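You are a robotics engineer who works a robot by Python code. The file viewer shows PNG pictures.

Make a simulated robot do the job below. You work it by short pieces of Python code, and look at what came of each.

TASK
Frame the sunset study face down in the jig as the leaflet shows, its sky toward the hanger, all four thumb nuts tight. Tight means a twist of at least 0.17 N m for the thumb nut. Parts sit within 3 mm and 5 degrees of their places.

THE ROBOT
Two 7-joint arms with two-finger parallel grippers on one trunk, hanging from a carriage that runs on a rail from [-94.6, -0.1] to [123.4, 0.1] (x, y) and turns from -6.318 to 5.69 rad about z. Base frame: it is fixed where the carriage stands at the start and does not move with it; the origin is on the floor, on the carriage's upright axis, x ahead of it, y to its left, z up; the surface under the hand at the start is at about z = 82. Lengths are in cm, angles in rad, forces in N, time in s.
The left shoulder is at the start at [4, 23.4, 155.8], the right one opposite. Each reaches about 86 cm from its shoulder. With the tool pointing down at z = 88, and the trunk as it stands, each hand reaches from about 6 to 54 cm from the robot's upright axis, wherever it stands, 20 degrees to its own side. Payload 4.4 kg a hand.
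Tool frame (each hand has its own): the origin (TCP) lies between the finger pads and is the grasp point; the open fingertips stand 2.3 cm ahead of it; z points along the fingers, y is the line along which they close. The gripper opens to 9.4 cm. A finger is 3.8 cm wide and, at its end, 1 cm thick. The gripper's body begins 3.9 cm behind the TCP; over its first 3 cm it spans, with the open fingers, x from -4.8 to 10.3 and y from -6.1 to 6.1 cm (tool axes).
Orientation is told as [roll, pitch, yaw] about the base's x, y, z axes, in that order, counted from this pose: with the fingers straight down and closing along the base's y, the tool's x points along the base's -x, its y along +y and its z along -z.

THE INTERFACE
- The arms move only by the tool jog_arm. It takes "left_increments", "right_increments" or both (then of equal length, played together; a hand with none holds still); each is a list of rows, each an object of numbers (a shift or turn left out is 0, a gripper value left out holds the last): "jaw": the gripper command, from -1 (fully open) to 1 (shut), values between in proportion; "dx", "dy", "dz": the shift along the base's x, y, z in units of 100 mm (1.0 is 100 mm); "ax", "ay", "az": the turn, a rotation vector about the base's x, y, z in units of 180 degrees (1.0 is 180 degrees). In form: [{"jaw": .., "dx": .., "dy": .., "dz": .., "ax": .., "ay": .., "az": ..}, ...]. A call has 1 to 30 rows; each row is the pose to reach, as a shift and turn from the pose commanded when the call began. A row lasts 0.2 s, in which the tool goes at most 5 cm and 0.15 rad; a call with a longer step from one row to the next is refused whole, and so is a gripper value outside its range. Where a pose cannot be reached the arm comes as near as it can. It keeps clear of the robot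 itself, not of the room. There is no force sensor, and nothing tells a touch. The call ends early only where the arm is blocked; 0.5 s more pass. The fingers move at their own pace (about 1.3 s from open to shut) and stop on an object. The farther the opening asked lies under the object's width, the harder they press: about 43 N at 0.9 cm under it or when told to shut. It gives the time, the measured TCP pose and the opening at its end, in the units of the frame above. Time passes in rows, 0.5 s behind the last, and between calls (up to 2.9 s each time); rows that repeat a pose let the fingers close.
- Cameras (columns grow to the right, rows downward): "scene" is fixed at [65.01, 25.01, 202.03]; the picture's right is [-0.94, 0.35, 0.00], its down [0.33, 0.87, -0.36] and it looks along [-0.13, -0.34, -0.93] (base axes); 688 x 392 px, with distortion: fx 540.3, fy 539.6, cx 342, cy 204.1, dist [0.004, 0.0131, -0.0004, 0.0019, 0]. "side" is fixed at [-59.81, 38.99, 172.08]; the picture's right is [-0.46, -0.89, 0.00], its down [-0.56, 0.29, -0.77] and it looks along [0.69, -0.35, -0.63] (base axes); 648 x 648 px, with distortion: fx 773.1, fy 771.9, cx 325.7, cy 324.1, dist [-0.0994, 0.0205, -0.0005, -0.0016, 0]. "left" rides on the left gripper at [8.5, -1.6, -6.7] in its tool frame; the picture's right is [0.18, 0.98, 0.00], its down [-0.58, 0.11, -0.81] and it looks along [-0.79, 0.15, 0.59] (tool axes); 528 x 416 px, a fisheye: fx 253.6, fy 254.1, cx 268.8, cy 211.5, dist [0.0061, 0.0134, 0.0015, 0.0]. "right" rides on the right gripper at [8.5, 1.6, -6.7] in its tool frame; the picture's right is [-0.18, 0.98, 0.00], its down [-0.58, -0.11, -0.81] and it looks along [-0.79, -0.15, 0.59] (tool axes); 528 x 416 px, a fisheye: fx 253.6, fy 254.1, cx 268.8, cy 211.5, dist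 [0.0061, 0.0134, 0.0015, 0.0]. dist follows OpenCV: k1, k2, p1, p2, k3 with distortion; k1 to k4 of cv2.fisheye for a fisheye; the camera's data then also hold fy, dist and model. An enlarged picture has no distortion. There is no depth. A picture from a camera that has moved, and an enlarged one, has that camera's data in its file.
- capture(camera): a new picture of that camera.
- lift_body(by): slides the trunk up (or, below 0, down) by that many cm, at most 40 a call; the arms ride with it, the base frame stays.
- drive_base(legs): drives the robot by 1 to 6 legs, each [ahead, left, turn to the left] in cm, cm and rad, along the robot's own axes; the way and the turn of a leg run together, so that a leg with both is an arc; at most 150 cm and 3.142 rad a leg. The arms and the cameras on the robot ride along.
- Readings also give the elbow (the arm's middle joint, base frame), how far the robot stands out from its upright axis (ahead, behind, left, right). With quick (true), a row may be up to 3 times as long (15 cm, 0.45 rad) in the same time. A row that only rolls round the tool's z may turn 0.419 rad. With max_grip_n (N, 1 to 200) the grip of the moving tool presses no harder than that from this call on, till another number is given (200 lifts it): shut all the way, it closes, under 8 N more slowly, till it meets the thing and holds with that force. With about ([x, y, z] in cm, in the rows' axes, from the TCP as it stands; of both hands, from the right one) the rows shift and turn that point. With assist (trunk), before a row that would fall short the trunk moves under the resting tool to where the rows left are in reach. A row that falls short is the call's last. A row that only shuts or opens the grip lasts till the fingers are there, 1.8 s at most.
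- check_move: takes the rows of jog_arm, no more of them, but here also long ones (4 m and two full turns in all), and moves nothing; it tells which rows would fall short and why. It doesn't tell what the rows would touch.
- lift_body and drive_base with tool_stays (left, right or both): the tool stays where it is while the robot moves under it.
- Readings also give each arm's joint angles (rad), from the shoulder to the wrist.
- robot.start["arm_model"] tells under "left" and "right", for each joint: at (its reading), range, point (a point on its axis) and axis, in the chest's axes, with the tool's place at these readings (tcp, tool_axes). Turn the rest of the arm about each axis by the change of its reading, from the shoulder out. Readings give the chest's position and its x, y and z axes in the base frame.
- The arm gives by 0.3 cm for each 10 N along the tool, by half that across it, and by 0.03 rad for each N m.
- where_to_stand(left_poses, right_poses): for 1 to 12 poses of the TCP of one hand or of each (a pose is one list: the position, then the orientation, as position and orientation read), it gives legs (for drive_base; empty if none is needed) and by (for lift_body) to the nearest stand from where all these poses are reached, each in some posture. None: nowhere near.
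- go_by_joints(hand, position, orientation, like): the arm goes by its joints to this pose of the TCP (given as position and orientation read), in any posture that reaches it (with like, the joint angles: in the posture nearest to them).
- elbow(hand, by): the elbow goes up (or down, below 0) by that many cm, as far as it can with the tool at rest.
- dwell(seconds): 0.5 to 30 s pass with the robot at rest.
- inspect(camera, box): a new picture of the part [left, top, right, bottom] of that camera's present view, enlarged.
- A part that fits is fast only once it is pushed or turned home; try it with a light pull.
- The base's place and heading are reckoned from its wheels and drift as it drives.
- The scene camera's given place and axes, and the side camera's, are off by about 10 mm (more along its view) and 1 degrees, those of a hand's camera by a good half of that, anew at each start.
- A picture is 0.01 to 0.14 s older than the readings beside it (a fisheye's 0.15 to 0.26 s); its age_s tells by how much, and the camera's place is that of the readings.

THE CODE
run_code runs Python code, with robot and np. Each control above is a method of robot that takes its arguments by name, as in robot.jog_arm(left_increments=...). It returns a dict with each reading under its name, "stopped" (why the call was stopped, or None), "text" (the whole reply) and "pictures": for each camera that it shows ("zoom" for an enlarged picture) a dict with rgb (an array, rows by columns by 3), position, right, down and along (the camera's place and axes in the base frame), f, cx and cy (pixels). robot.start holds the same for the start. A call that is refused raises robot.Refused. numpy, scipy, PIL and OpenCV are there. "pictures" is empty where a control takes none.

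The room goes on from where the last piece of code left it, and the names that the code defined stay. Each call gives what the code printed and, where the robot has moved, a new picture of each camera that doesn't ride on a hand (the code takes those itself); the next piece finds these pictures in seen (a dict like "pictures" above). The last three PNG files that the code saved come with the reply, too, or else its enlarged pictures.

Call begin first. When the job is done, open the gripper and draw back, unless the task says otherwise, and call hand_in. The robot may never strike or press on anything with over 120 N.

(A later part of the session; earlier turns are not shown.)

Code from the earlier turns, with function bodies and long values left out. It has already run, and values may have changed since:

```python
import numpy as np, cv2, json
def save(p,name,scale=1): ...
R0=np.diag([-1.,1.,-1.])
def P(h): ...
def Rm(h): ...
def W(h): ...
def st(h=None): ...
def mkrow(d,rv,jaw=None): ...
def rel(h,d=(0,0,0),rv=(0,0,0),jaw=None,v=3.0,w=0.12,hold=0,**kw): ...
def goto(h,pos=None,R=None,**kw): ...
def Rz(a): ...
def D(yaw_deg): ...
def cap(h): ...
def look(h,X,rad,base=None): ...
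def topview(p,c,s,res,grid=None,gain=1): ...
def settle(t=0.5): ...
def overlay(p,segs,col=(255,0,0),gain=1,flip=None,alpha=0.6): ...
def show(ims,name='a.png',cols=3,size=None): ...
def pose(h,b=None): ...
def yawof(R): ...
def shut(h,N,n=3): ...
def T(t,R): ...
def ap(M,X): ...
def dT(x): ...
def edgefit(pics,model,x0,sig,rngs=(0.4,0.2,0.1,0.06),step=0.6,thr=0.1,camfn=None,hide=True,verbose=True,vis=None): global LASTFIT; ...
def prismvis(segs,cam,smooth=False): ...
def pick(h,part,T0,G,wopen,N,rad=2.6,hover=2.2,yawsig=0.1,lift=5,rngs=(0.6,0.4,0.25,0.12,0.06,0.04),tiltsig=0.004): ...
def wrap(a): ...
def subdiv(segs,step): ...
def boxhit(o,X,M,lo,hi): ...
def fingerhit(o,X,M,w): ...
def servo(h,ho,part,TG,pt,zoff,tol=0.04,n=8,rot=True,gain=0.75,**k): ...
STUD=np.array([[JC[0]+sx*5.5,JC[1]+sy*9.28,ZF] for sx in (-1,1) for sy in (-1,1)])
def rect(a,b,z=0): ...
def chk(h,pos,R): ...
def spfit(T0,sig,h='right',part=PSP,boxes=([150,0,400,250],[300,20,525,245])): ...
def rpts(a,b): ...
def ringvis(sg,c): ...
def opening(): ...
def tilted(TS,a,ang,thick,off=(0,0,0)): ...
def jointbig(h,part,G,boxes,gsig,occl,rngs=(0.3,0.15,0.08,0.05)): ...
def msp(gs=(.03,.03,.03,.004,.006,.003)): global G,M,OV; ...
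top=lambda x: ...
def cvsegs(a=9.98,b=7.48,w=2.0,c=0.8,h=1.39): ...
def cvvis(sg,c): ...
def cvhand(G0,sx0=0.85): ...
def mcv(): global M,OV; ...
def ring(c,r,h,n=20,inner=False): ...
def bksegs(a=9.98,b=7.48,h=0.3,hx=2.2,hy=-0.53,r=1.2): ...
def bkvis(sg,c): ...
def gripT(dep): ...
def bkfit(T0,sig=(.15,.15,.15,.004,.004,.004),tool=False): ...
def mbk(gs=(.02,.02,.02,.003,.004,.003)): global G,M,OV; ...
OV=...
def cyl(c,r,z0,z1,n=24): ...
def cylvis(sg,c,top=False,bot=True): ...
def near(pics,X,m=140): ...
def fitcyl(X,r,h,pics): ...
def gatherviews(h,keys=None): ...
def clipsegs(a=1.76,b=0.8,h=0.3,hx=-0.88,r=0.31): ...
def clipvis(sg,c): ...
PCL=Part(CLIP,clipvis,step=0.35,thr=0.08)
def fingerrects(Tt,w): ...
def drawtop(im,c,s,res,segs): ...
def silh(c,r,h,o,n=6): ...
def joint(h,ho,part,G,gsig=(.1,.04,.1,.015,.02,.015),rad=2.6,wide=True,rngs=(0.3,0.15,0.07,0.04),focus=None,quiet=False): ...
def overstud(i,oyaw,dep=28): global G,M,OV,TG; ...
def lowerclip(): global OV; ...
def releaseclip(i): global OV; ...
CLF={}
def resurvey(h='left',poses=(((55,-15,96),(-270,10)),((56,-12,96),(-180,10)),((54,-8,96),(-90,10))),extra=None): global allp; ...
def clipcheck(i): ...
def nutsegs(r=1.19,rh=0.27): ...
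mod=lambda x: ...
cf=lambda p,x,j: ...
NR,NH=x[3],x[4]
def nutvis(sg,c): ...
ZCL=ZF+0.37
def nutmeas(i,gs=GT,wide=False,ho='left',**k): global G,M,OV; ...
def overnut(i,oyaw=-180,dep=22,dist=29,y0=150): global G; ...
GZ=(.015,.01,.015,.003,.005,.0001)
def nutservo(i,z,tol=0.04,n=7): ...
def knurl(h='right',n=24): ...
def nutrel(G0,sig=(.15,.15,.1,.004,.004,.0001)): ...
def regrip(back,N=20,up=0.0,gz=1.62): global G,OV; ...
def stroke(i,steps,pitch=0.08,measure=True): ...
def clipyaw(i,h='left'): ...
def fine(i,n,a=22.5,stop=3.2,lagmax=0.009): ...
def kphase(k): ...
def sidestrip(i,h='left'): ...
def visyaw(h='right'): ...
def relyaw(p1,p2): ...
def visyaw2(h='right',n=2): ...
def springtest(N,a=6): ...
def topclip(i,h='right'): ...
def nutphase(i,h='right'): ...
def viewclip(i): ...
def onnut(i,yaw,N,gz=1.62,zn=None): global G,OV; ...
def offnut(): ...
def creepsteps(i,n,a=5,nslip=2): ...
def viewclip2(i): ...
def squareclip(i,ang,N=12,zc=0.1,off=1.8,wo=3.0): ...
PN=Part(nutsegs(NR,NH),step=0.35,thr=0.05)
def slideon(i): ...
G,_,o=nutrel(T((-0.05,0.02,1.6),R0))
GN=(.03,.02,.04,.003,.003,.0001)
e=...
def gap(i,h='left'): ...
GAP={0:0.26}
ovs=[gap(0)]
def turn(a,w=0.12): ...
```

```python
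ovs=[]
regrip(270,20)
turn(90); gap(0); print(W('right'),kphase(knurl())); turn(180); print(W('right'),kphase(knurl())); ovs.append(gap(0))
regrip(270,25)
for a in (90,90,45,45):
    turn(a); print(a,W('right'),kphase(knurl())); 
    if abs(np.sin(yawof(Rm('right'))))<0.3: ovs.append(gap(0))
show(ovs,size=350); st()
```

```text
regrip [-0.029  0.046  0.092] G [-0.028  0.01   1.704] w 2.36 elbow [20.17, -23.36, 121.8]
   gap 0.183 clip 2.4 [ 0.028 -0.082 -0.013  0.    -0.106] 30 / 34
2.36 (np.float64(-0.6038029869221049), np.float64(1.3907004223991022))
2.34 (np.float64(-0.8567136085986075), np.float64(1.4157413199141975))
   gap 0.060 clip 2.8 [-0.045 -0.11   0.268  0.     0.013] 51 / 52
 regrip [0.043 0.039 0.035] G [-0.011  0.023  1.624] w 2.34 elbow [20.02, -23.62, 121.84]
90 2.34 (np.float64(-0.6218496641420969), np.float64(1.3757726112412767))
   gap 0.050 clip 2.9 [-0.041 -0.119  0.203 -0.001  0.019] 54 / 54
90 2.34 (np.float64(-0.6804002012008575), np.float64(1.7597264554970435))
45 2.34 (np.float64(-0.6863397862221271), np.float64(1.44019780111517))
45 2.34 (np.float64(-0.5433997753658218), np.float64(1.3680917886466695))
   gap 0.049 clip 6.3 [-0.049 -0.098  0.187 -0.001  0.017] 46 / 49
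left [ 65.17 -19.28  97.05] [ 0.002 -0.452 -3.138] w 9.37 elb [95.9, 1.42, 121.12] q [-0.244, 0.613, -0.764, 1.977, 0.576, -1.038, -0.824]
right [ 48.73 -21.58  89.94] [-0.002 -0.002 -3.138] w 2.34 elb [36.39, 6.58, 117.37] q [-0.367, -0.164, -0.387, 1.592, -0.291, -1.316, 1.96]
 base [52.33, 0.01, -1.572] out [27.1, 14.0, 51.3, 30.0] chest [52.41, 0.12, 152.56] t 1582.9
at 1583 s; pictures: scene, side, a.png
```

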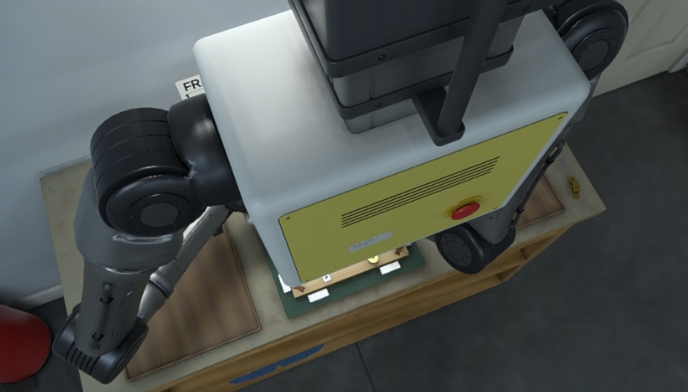

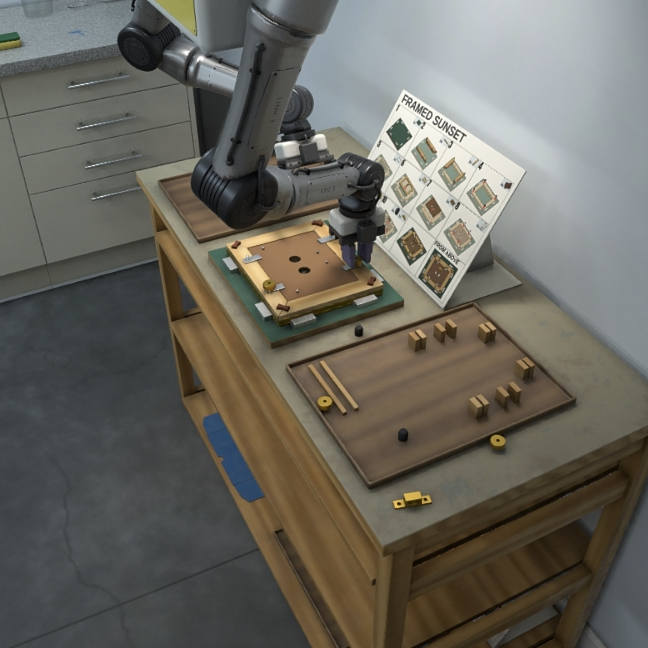

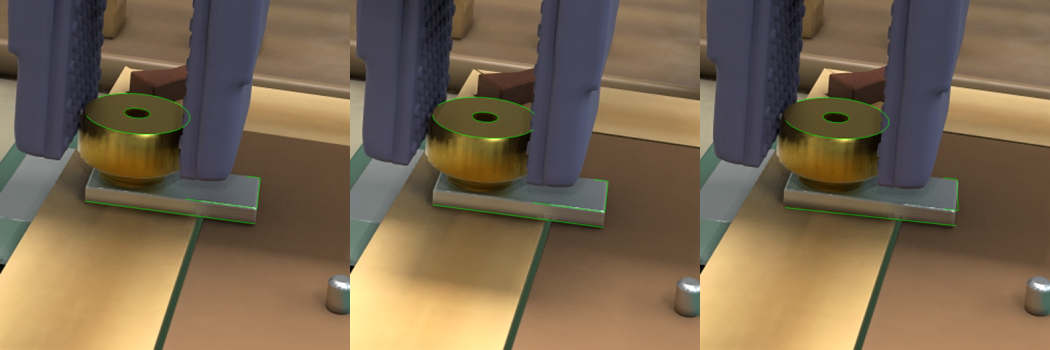

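```python
regrip(270,25)
def seat(i,steps,nslip=2):
    k=knurl(); p0,a0=kphase(k); ks=[k]; print('start %.1f amp %.1f'%(p0,a0),W('right'),'clip %.1f'%clipyaw(i)[0]); cnt=0; tot=0; hit=False
    for a in steps:
        turn(a,0.1); tot+=a; k=knurl(); p,am=kphase(k); sl=(p-p0+7.5)%15-7.5; p0=p; c=clipyaw(i); ks.append(k)
        print(' tot %.0f slip %.1f amp %.1f clip %.1f (%d) w %.2f yaw %.0f'%(tot,sl,am,c[0],c[1],W('right'),np.degrees(yawof(Rm('right')))))
        cnt=cnt+1 if abs(sl)>2.2 else 0
        if cnt>=nslip or (c[0]<-2.6 and c[1]>15): hit=True; break
    save(np.clip(np.vstack(ks[-6:])*1.6,0,255).astype(np.uint8),'b.png',1.2); show([c[2]],size=350); return hit
seat(0,[50,20,20,20,20,20,20,20,20])
```

```text
regrip [0.049 0.056 0.076] G [0.034 0.013 1.681] w 2.35 elbow [20.17, -23.24, 121.54]
start -0.9 amp 1.6 2.35 clip 3.8
 tot 50 slip -0.3 amp 1.5 clip 2.1 (26) w 2.35 yaw 40
 tot 70 slip -0.3 amp 1.4 clip 1.6 (24) w 2.35 yaw 21
 tot 90 slip -0.5 amp 1.4 clip 1.3 (23) w 2.35 yaw 1
 tot 110 slip -1.4 amp 1.4 clip 1.2 (23) w 2.35 yaw -19
 tot 130 slip -0.9 amp 1.4 clip 0.7 (23) w 2.35 yaw -39
 tot 150 slip 2.0 amp 0.3 clip 0.5 (21) w 2.35 yaw -59
 tot 170 slip -7.3 amp 2.2 clip 0.0 (23) w 2.36 yaw -79
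 tot 190 slip -5.6 amp 2.4 clip -0.5 (23) w 2.37 yaw -100
at 1608 s; pictures: scene, side, b.png, a.png
```

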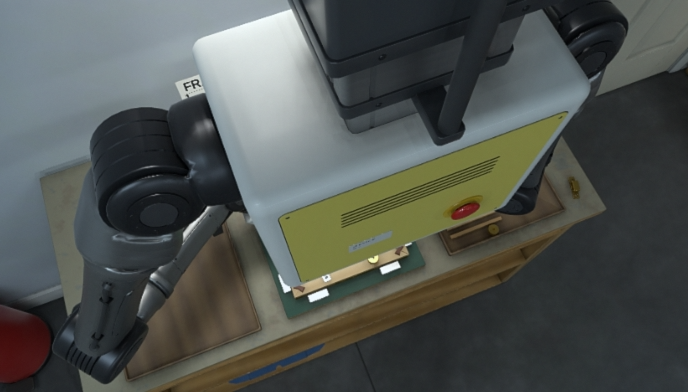

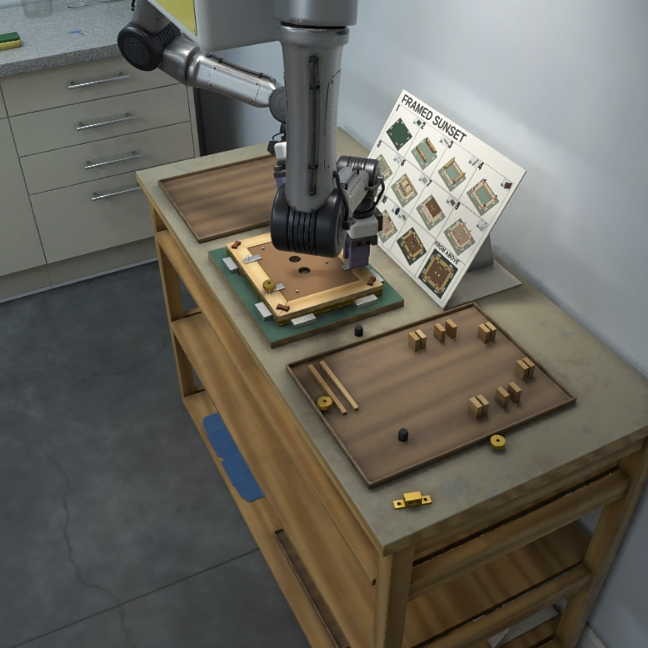

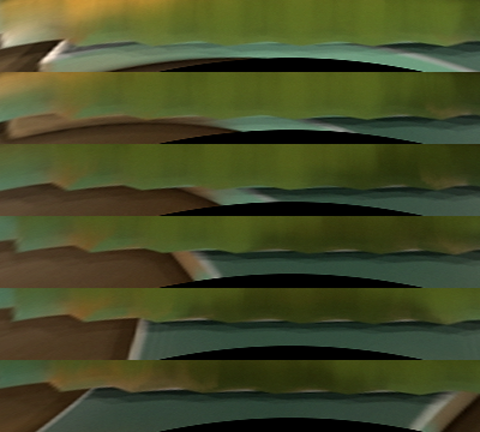

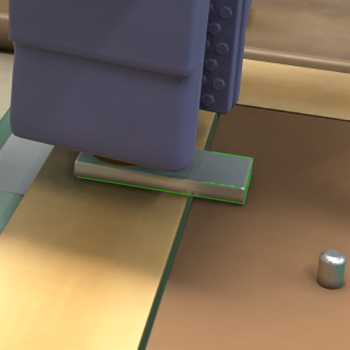

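```python
def lasttwist(i,N=38,steps=(12,12)):
    global G
    shut('right',N); G,_,_=nutrel(G,(.05,.03,.1,.004,.004,.0001)); print('G',G[:3,3]); k=knurl(); p0,a0=kphase(k); ks=[k]
    for a in steps:
        rel('right',(0,0,0),(0,0,-np.radians(a)),w=0.1,hold=1); k=knurl(); p,am=kphase(k); sl=(p-p0+7.5)%15-7.5; p0=p; ks.append(k); c=clipyaw(i)
        print(' turn',a,'slip %.1f amp %.1f clip %.1f (%d) w %.2f'%(sl,am,c[0],c[1],W('right')))
    save(np.clip(np.vstack(ks)*1.6,0,255).astype(np.uint8),'b.png',1.2)
lasttwist(0)
offnut()
a,im,k=viewclip(0); show([im])
```

```text
G [-0.027  0.024  1.585]
 turn 12 slip 6.9 amp 1.6 clip -1.0 (24) w 2.39
 turn 12 slip 0.9 amp 1.5 clip -1.1 (26) w 2.32
clip 0 yaw -1.11 hole [0.05  0.012 0.045] 15 / 15
  nut 0 phase -2.1 amp 0.8
at 1618 s; pictures: scene, side, b.png, a.png
```

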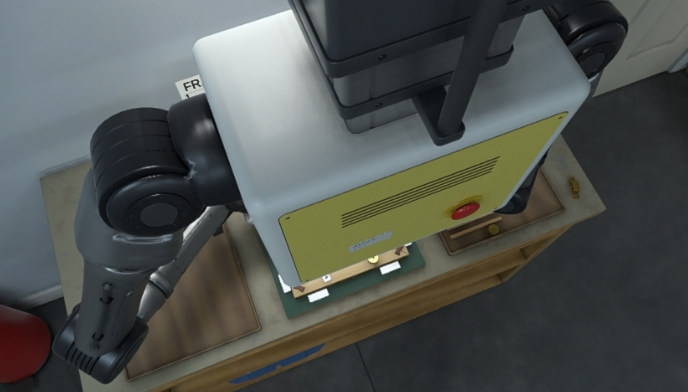

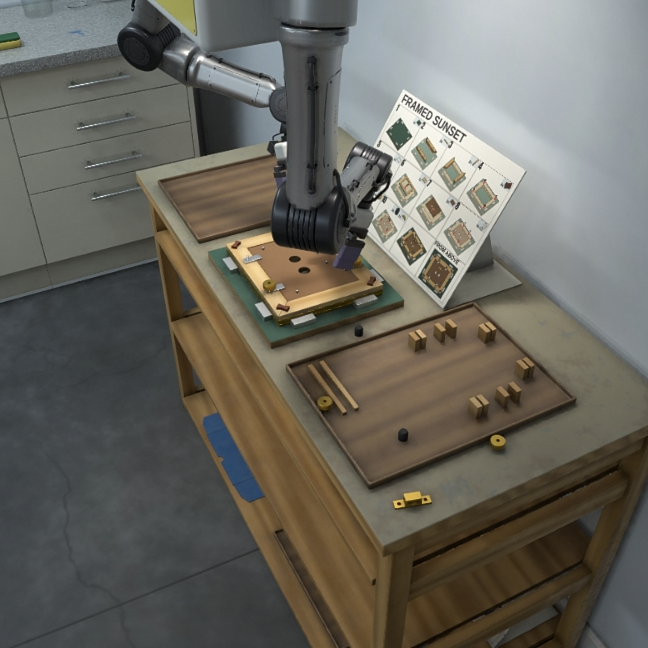

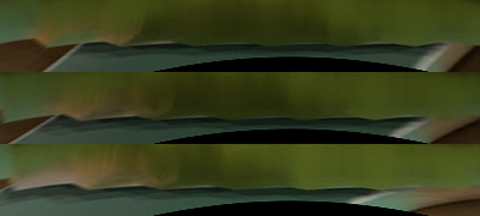

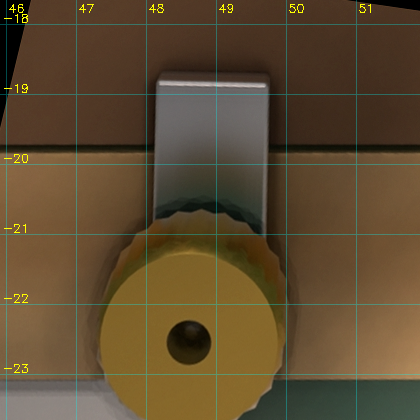

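```python
goto('left',(77,-8,100),D(-180))
goto('right',(40,-12,97),D(-90)); goto('right',(20.05,-0.2,92),D(-90)); settle()
b=cap('right'); z=look('right',(20.05,-0.2,83.9),6,b)
im=topview(z,np.array([20.05,-0.2,83.4]),6,45,1,1.3)
show([z['rgb'],im]); st()
```

```text
left [76.96 -7.93 99.93] [ 0.    -0.001 -3.138] w 9.37 elb [102.14, 9.0, 128.95] q [-0.578, 0.833, -0.717, 2.231, 0.113, -1.264, -0.567]
right [20.15 -0.28 92.03] [-0.006  0.003 -1.571] w 9.41 elb [1.06, 10.52, 132.06] q [-0.717, 0.895, -0.703, 1.92, 0.031, -0.848, 1.052]
 base [52.33, 0.01, -1.572] out [27.1, 18.1, 57.8, 59.8] chest [52.41, 0.12, 152.59] t 1624.0
at 1624 s; pictures: scene, side, a.png
```

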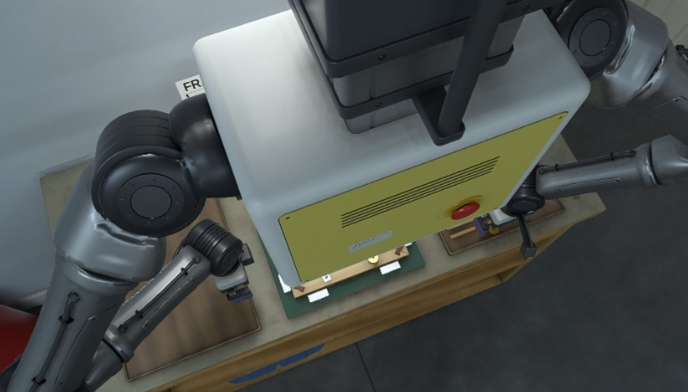

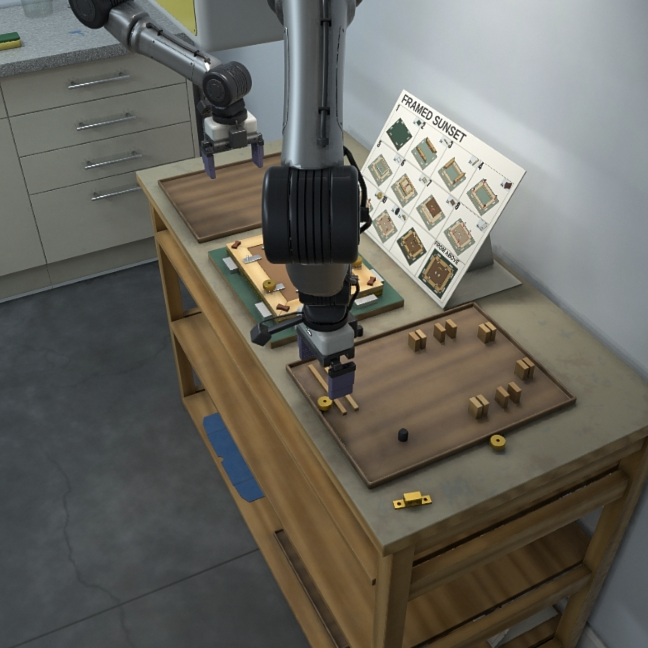

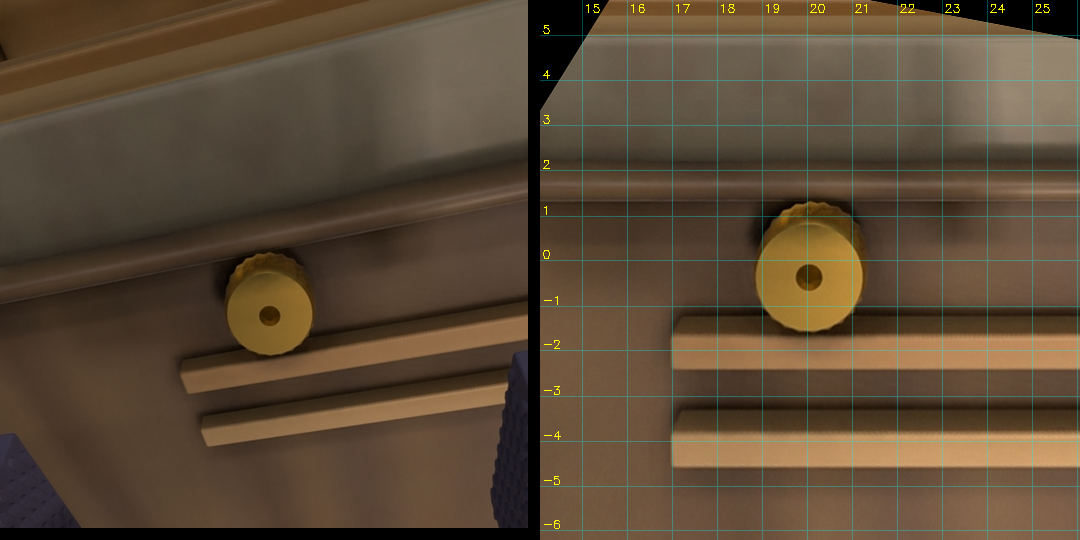

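```python
G,ov=pick('right',PN,T((20.03,-0.05,84.0),Rz(-np.pi/2)),T((0,0,1.8),R0),3.8,20,yawsig=0.001,lift=8)
show(ov,size=350); st()
print(robot.check_move(right_increments=[mkrow(np.r_[STUD[3][:2],91.5]-P('right'),(0,0,np.radians(a+90)),None) for a in (0,75,150,75,0,-90,-165)])['text'])
```

```text
pre [19.954 -0.284 84.023] [-0.001 -0.    -1.571] 35 / 36
 d [ 0.051  0.045 -0.677] [-0.001  0.004  0.003] 35 / 35
 d [ 0.036 -0.015  0.026] [ 0.    -0.007 -0.007] 36 / 36
 w 2.37
 w 2.37
 in hand [-0.032  0.025  1.749] [-0.002  0.003  0.   ] 29 / 29
left [76.97 -7.93 99.94] [ 0.    -0.001 -3.138] w 9.37 elb [102.14, 9.0, 128.95] q [-0.578, 0.833, -0.717, 2.231, 0.113, -1.264, -0.567]
right [20.03 -0.23 93.71] [-0.005  0.    -1.564] w 2.37 elb [0.38, 10.92, 133.25] q [-0.761, 0.916, -0.672, 1.979, 0.024, -0.871, 1.052]
 base [52.33, 0.01, -1.572] out [27.1, 18.5, 57.8, 60.4] chest [52.42, 0.12, 152.59] t 1635.5
every row is in reach
at 1636 s; pictures: scene, side, a.png
```

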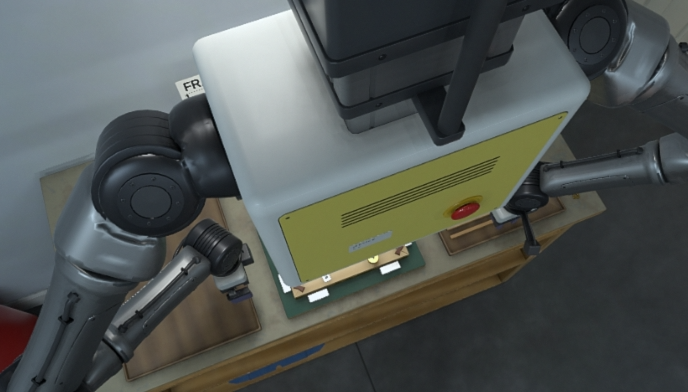

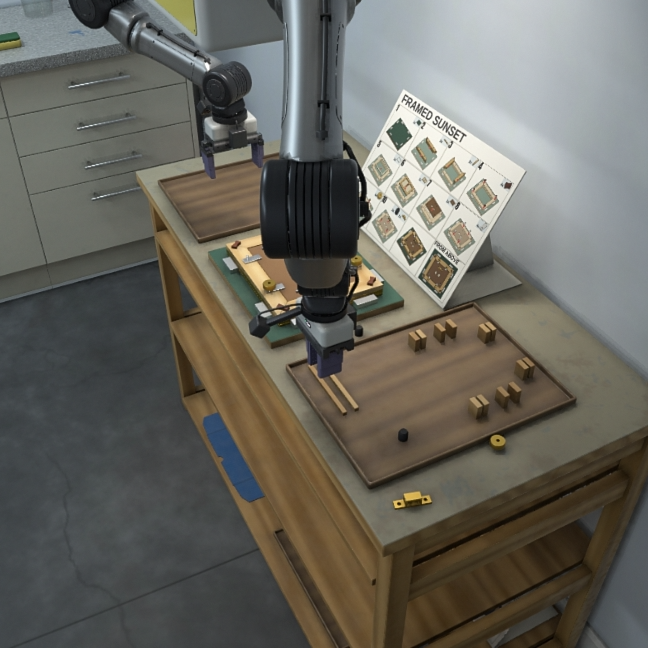

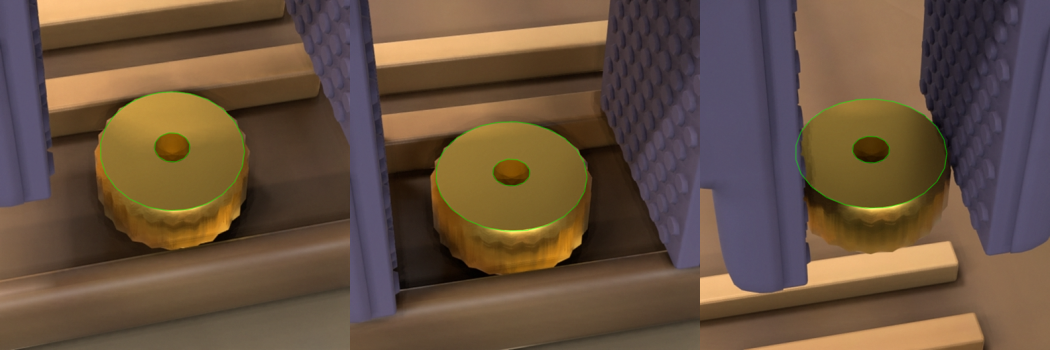

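```python
goto('right',(40,-5,96),D(-45)); goto('right',(56,-4,96),D(0))
o=overnut(3,y0=135)
e=nutservo(3,1.25,tol=0.05,n=6)
show(o[-2:]+OV[-2:],size=330); st()
```

```text
obs [76.207 -0.763 96.968]
  e [ 0.008 -0.047  1.706] tilt [0.002 0.002] G [-0.027  0.018  1.761] yaw -0 q7 -0.12 w 2.37 357 / 572
  e [-0.018 -0.193  1.947] tilt [-0.003  0.002] G [-0.029  0.022  1.758] yaw 135 q7 -1.82 w 2.37 325 / 499
  e [-0.097 -0.169  1.915] tilt [-0.005  0.003] G [-0.029  0.022  1.759] yaw 135 q7 -1.82 w 2.37 86 / 99
  e [ 0.007 -0.034  1.421] tilt [-0.003  0.003] G [-0.028  0.022  1.758] yaw 135 q7 -1.82 w 2.37 79 / 93
  e [-0.024  0.017  1.284] tilt [-0.001  0.002] G [-0.029  0.022  1.759] yaw 135 q7 -1.82 w 2.37 73 / 87
left [76.04 -0.67 96.84] [ 0.    -0.457  3.138] w 9.37 elb [105.46, 9.01, 133.44] q [-0.675, 0.974, -0.801, 2.046, 0.351, -0.532, -0.675]
right [59.98 -3.14 91.24] [ 0.003 -0.002  2.357] w 2.37 elb [32.92, -18.1, 117.97] q [0.428, -0.035, -2.152, 1.529, 0.384, -1.333, -1.822]
 base [52.33, 0.01, -1.572] out [27.1, 15.7, 61.4, 30.1] chest [52.41, 0.12, 152.6] t 1648.2
at 1648 s; pictures: scene, side, a.png
```

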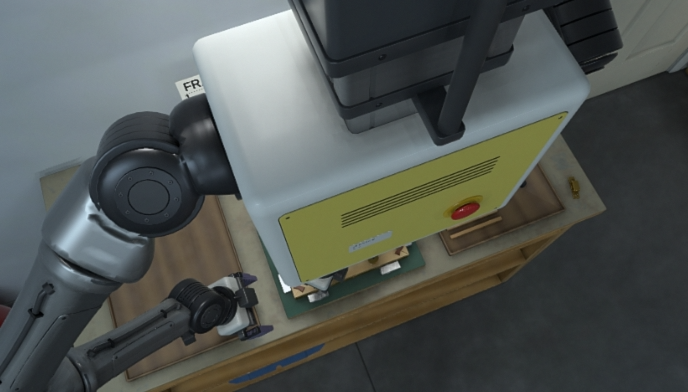

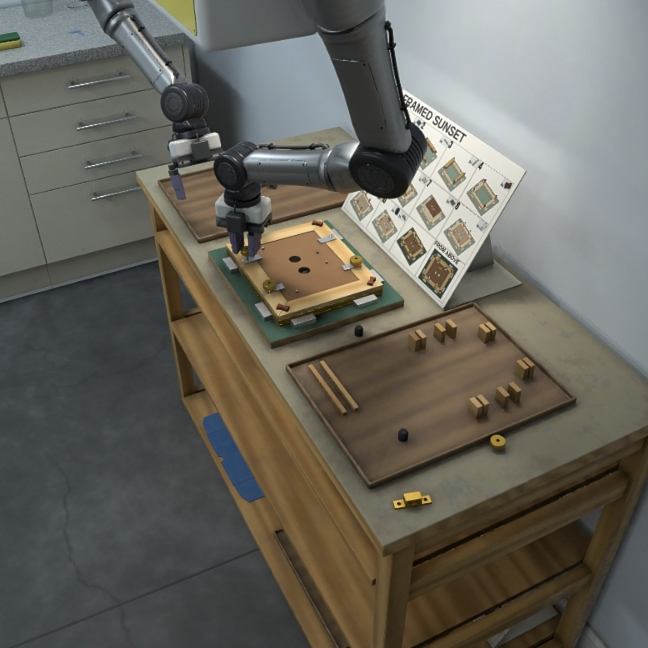

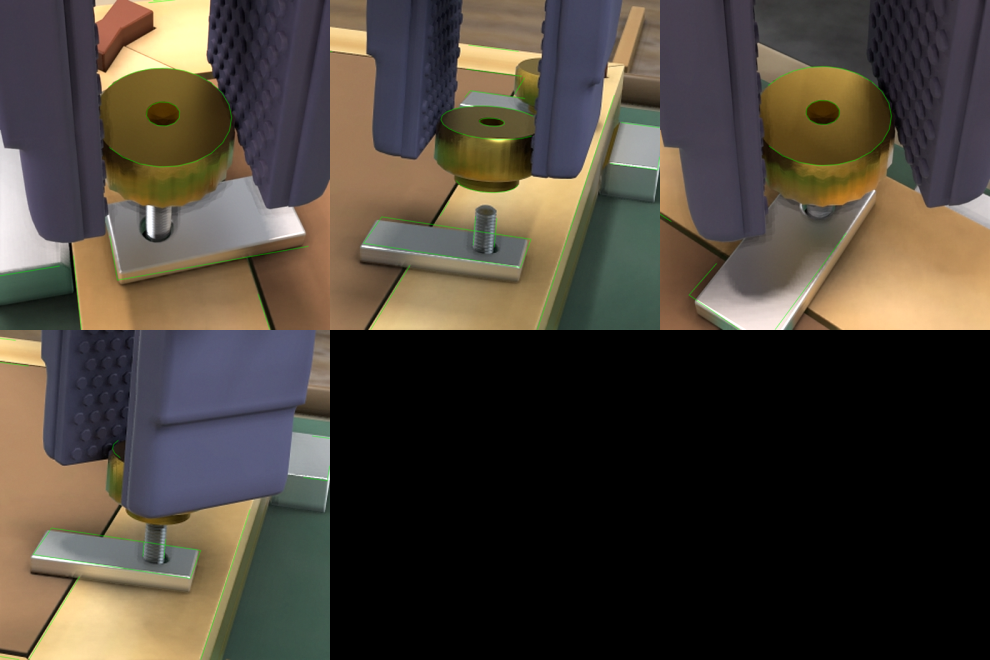

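```python
e=slideon(3)
rel('right',(-0.5*e[0],-0.5*e[1],0.32-e[2]-0.12),v=0.25,hold=2)
G,_,o=nutrel(G,(.1,.05,.15,.004,.004,.0001)); print(G[:3,3])
GAP[3]=0.3; ovs=[]
turn(135); G,_,o=nutrel(G,(.1,.05,.15,.004,.004,.0001)); print(G[:3,3],W('right')); ovs.append(gap(3))
turn(165); G,_,o=nutrel(G,(.1,.05,.15,.004,.004,.0001)); print(G[:3,3],W('right')); ovs.append(gap(3))
show(ovs+o,size=350); st()
```

```text
e [-0.04   0.004  1.246] tilt [-0.001  0.002] G [-0.031  0.021  1.762] yaw 135 q7 -1.82 w 2.37 74 / 87
  e [-0.022  0.026  0.665] tilt [-0.002  0.007] G [-0.023  0.021  1.764] yaw 135 q7 -1.83 w 2.37 73 / 81
  e [-0.169  0.013  0.311] tilt [-0.003  0.008] G [-0.036  0.017  1.751] yaw 135 q7 -1.83 w 2.37 64 / 72
[-0.062  0.015  1.76 ]
[-0.092  0.025  1.676] 2.33
   gap 0.259 clip 3.9 [ 0.023 -0.068 -0.051  0.    -0.008] 56 / 60
[-0.11   0.011  1.678] 2.34
   gap 0.230 clip 4.5 [ 0.011 -0.089 -0.058  0.    -0.001] 56 / 62
left [76.06 -0.71 96.85] [ 0.    -0.457  3.138] w 9.37 elb [105.46, 9.01, 133.44] q [-0.677, 0.974, -0.801, 2.047, 0.351, -0.532, -0.675]
right [60.1  -3.08 90.04] [-0.002  0.002 -2.879] w 2.34 elb [36.09, 14.24, 120.78] q [-0.572, -0.136, -0.808, 1.489, -0.529, -1.206, 2.197]
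 base [52.33, 0.01, -1.572] out [27.1, 22.6, 61.4, 29.9] chest [52.4, 0.12, 152.56] t 1660.5
at 1661 s; pictures: scene, side, a.png
```

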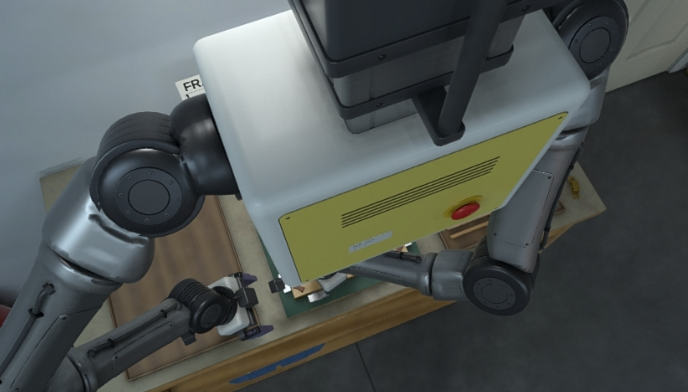

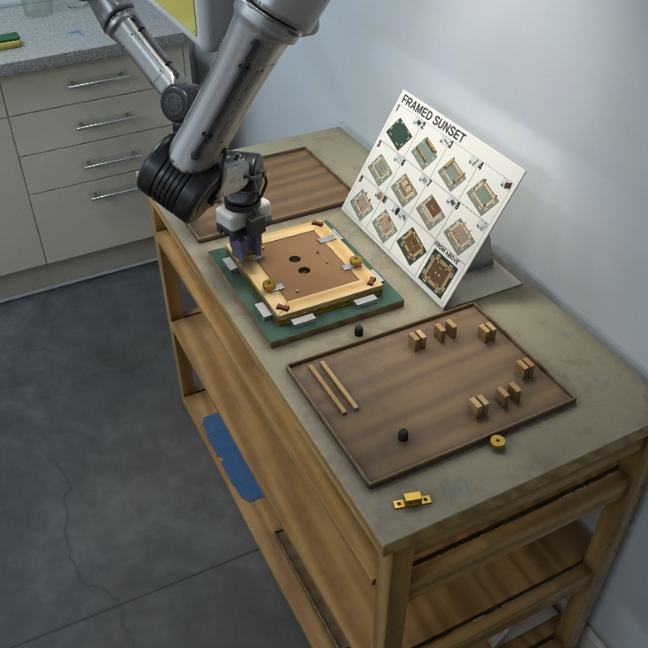

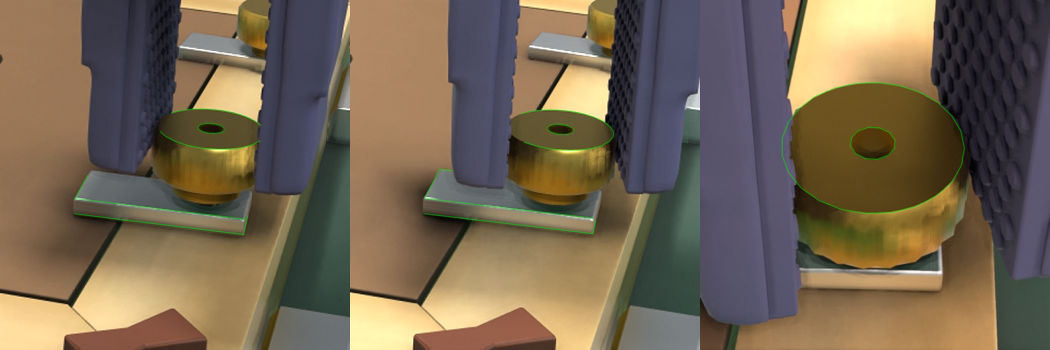

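```python
ovs=[]
for s in range(3):
    regrip(300,20)
    turn(135); print(W('right'),kphase(knurl())); turn(165); print(W('right'),kphase(knurl())); ovs.append(gap(3))
show(ovs,size=350); st()
```

```text
regrip [0.003 0.044 0.074] G [-0.007  0.018  1.691] w 2.33 elbow [34.51, -19.12, 118.57]
2.33 (np.float64(1.743622745164298), np.float64(1.3378569397344047))
2.33 (np.float64(1.6167220473639796), np.float64(1.3899522029417668))
   gap 0.162 clip 4.4 [ 0.002 -0.106 -0.052  0.    -0.001] 59 / 62
 regrip [-0.014  0.033  0.042] G [-0.015  0.019  1.671] w 2.38 elbow [34.25, -19.21, 118.47]
2.38 (np.float64(1.5330394118938122), np.float64(1.3375297572249538))
2.33 (np.float64(1.4051886034629935), np.float64(1.423314082471251))
   gap 0.096 clip 4.4 [-0.002 -0.132 -0.049 -0.    -0.006] 58 / 62
 regrip [-0.075  0.025 -0.028] G [-0.041  0.003  1.592] w 2.35 elbow [34.23, -19.04, 118.73]
2.35 (np.float64(1.7015224567354097), np.float64(1.3800579002862554))
2.35 (np.float64(1.6585014840335173), np.float64(1.4894903413996472))
   gap 0.034 clip 4.4 [-0.006 -0.094 -0.056 -0.    -0.006] 55 / 58
left [76.02 -0.69 96.85] [ 0.    -0.457  3.138] w 9.37 elb [105.46, 9.01, 133.44] q [-0.675, 0.974, -0.801, 2.044, 0.351, -0.531, -0.675]
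right [59.99 -3.13 89.74] [ 0.002 -0.001 -2.877] w 2.35 elb [36.11, 13.87, 120.64] q [-0.565, -0.133, -0.81, 1.477, -0.525, -1.197, 2.203]
 base [52.33, 0.01, -1.572] out [27.1, 22.4, 61.4, 29.9] chest [52.39, 0.09, 152.73] t 1731.3
at 1731 s; pictures: scene, side, a.png
```

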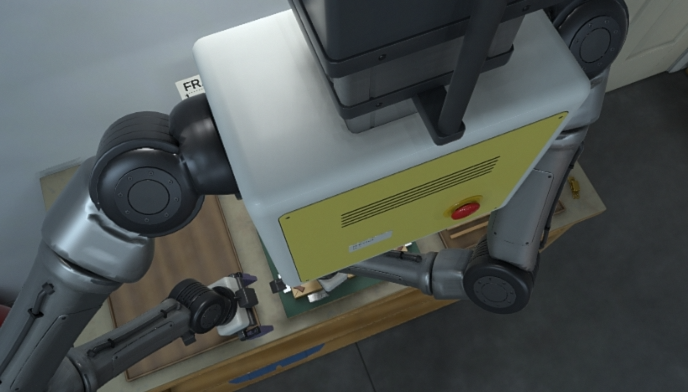

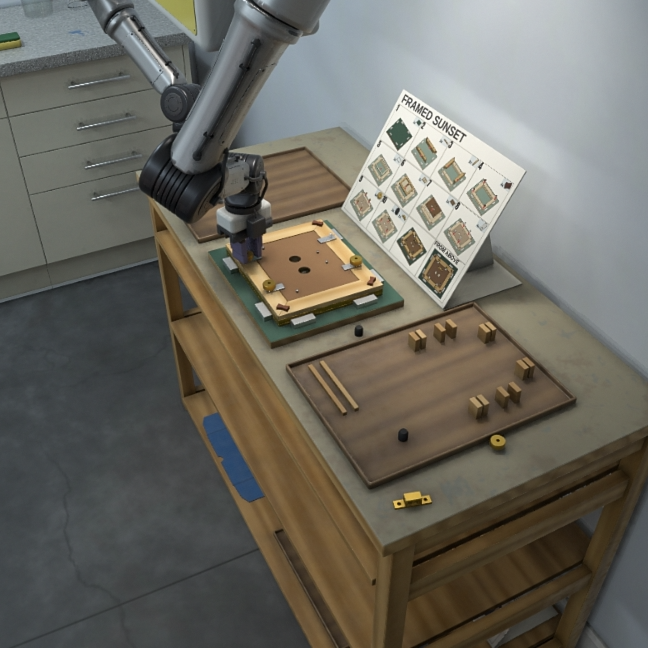

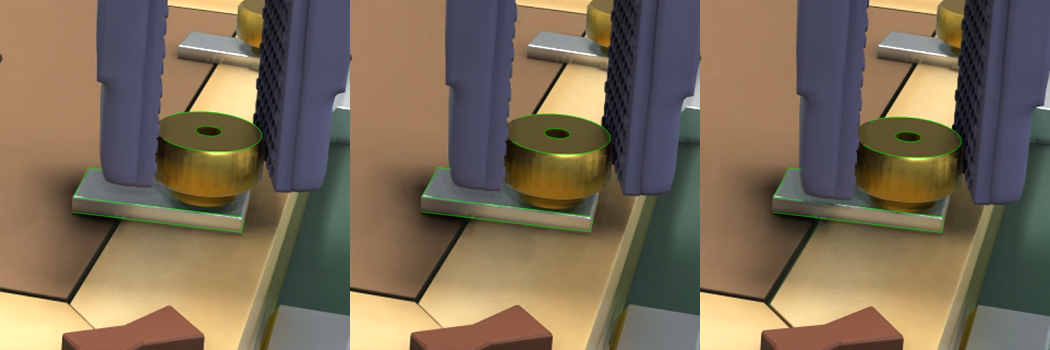

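```python
regrip(120,20); turn(120); ovs=[gap(3)]
regrip(255,25)
hit=seat(3,[60,40,20,20,20,20,20,20])
```

```text
regrip [0.019 0.053 0.091] G [0.018 0.009 1.693] w 2.35 elbow [28.87, -0.25, 115.32]
   gap 0.007 clip 4.4 [-0.008 -0.077 -0.043 -0.    -0.003] 56 / 60
 regrip [-0.053  0.013  0.005] G [-0.038  0.017  1.636] w 2.37 elbow [33.05, -17.37, 117.81]
start 1.9 amp 1.7 2.37 clip 3.1
 tot 60 slip -0.0 amp 1.4 clip 4.0 (22) w 2.37 yaw 30
 tot 100 slip 0.1 amp 1.4 clip 3.3 (18) w 2.37 yaw -10
 tot 120 slip -0.4 amp 1.4 clip 0.3 (28) w 2.37 yaw -30
 tot 140 slip -0.4 amp 1.3 clip 1.5 (27) w 2.33 yaw -50
 tot 160 slip -2.3 amp 1.8 clip 0.7 (29) w 2.34 yaw -70
 tot 180 slip -0.8 amp 1.4 clip 0.7 (31) w 2.34 yaw -89
 tot 200 slip -1.6 amp 1.8 clip 0.5 (19) w 2.36 yaw -110
 tot 220 slip 4.1 amp 2.0 clip 1.1 (22) w 2.41 yaw -130
at 1768 s; pictures: scene, side, b.png, a.png
```

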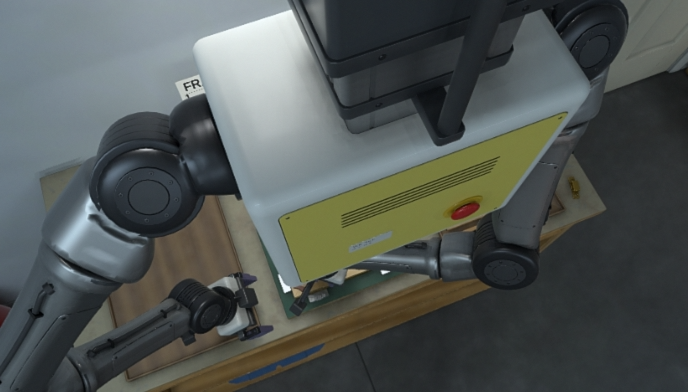

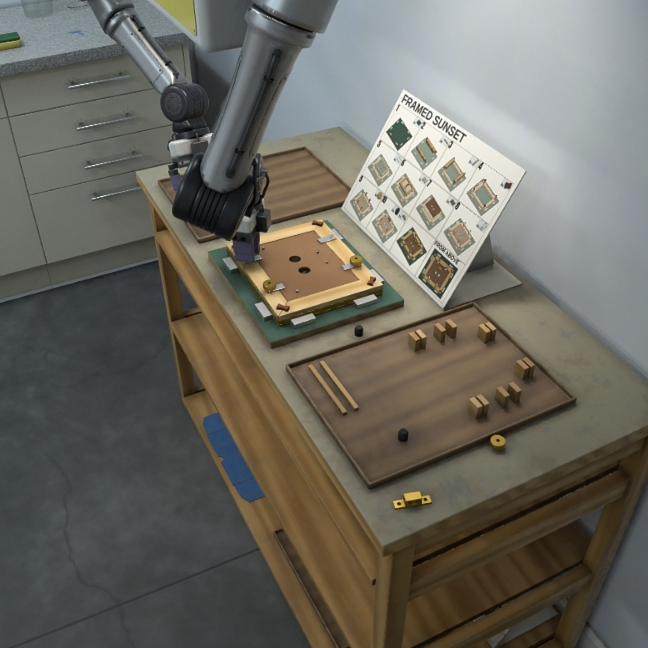

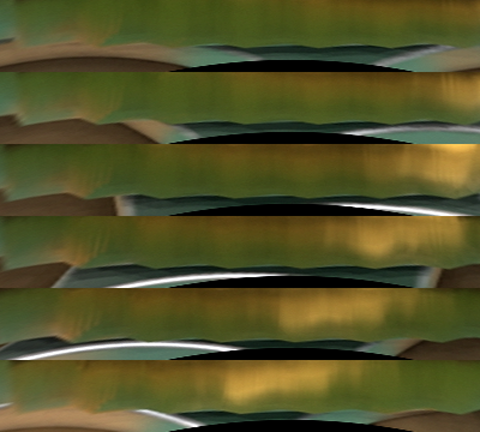

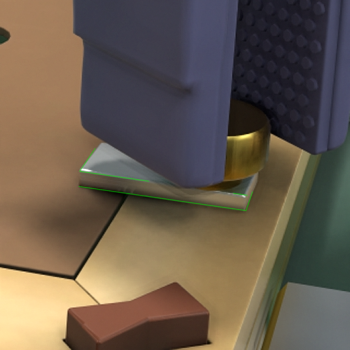

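```python
lasttwist(3,40,(8,8,8,8))
offnut()
goto('right',(STUD[3][0]-1,STUD[3][1]-3,94),D(-40))
a,im,k=viewclip(3); show([im])
```

```text
G [-0.017  0.017  1.707]
 turn 8 slip -5.5 amp 1.7 clip 0.6 (23) w 2.34
 turn 8 slip -7.2 amp 1.5 clip 0.1 (28) w 2.30
 turn 8 slip -5.1 amp 1.5 clip 0.1 (25) w 2.30
 turn 8 slip -0.6 amp 1.4 clip 0.2 (19) w 2.30
clip 3 yaw -1.50 hole [-0.149  0.018  0.055] 15 / 15
  nut 3 phase 5.8 amp 0.6
at 1786 s; pictures: scene, side, b.png, a.png
```

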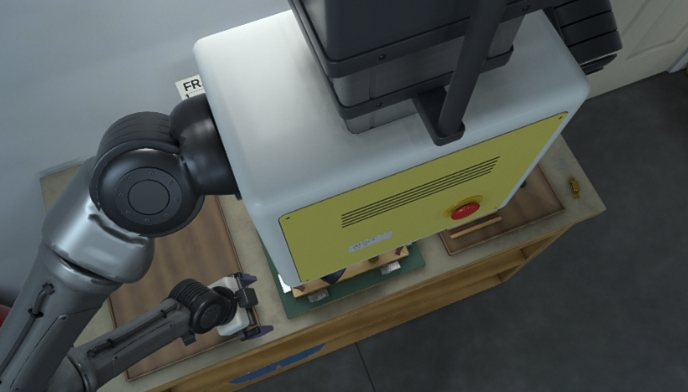

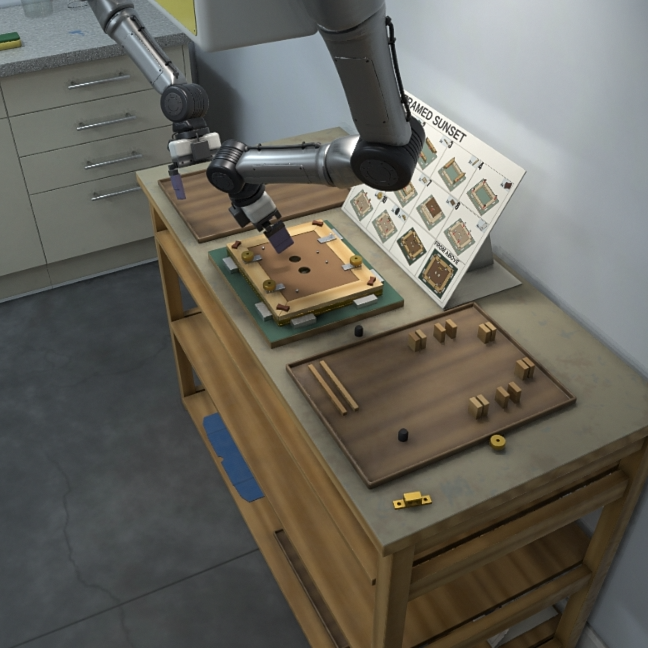

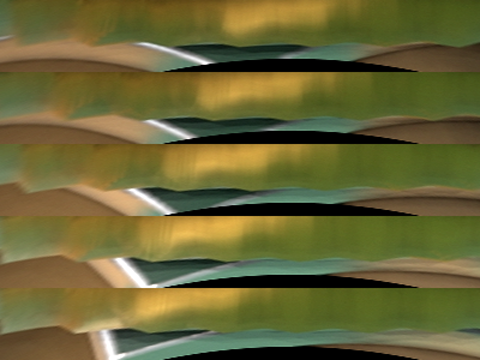

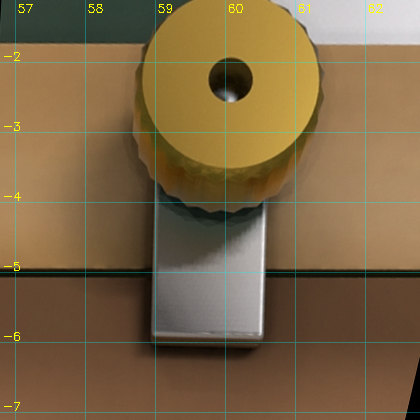

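```python
goto('right',(45,-10,97),D(0)); goto('right',(25,-15,97),D(-90))
for y in (-180,0):
    print(y,robot.check_move(right_increments=[mkrow(np.array([-0.5,-20.6,z])-P('right'),(0,0,np.radians(y+90)),None) for z in (95,85)])['text'])
goto('right',(5,-19,96),D(-150)); goto('right',(-0.5,-20.6,92),D(-180)); settle()
b=cap('right'); z=look('right',(0.28,-20.63,83.4),6,b)
im=topview(z,np.array([0.28,-20.63,83.4]),6,45,1,1.3)
show([z['rgb'],im]); st()
```

```text
-180 every row is in reach
0 every row is in reach
left [76.1  -0.63 96.9 ] [ 0.    -0.457  3.138] w 9.37 elb [105.46, 9.01, 133.44] q [-0.677, 0.974, -0.799, 2.047, 0.351, -0.531, -0.675]
right [ -0.44 -20.87  92.11] [-0.004 -0.001 -3.138] w 9.36 elb [-3.85, -1.38, 134.25] q [-0.288, 1.112, -0.628, 1.494, 0.965, -0.7, 1.868]
 base [52.33, 0.01, -1.572] out [27.1, 15.7, 61.4, 63.6] chest [52.48, 0.03, 152.67] t 1796.4
at 1796 s; pictures: scene, side, a.png
```

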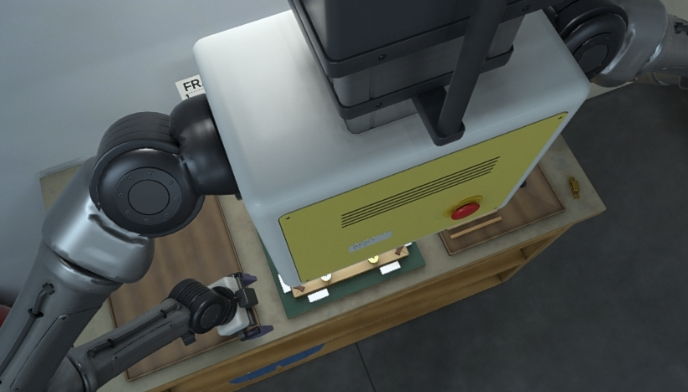

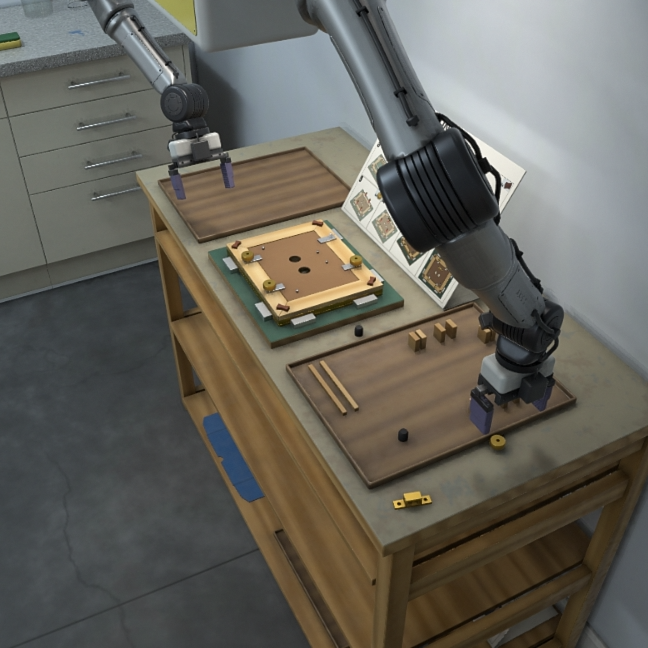

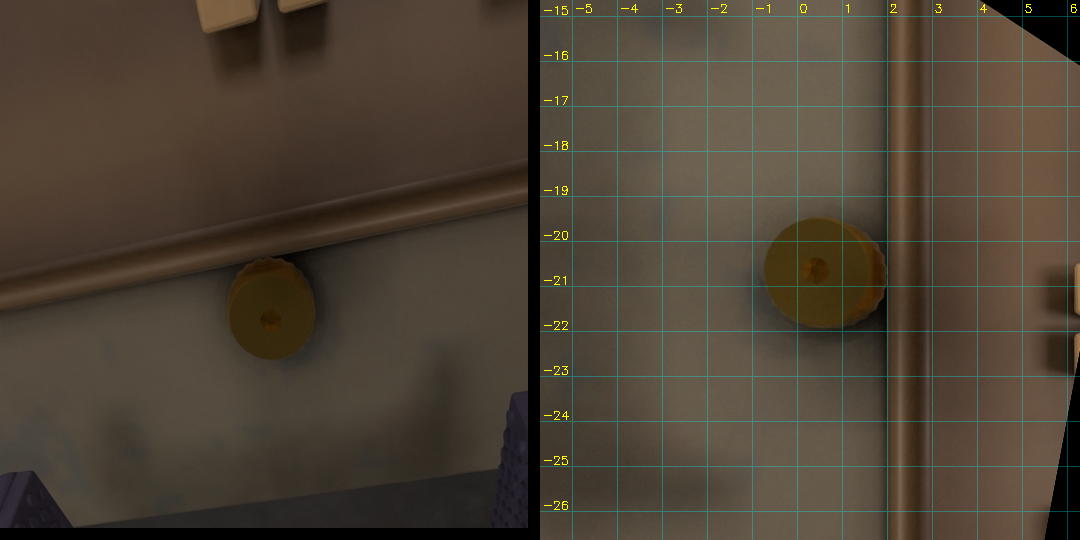

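```python
G,ov=pick('right',PN,T((0.42,-20.68,83.48),Rz(np.pi)),T((0.75,0,1.65),R0),3.8,20,yawsig=0.001,lift=1.0)
show(ov,size=350); st()
```

```text
pre [  0.226 -20.59   83.484] [-0.001  0.     3.142] 36 / 36
 d [-0.019 -0.058 -0.745] [ 0.007 -0.003 -0.002] 35 / 35
 d [0.157 0.027 0.06 ] [-0.003  0.001 -0.004] 34 / 34
 d [-0.063 -0.012 -0.066] [-0.001  0.004 -0.003] 33 / 34
 w 2.35
 w 2.35
 in hand [0.707 0.013 1.776] [-0.001 -0.003 -0.   ] 29 / 29
left [76.16 -0.72 96.92] [ 0.    -0.457  3.138] w 9.37 elb [105.46, 9.01, 133.44] q [-0.677, 0.974, -0.801, 2.047, 0.351, -0.531, -0.675]
right [ -0.38 -20.59  86.09] [-0.001  0.002  3.135] w 2.35 elb [-0.27, -1.83, 129.0] q [-0.192, 0.946, -0.661, 1.246, 0.984, -0.661, 1.71]
 base [52.33, 0.01, -1.572] out [27.1, 15.7, 61.4, 60.9] chest [52.48, 0.03, 152.67] t 1806.9
at 1807 s; pictures: scene, side, a.png
```

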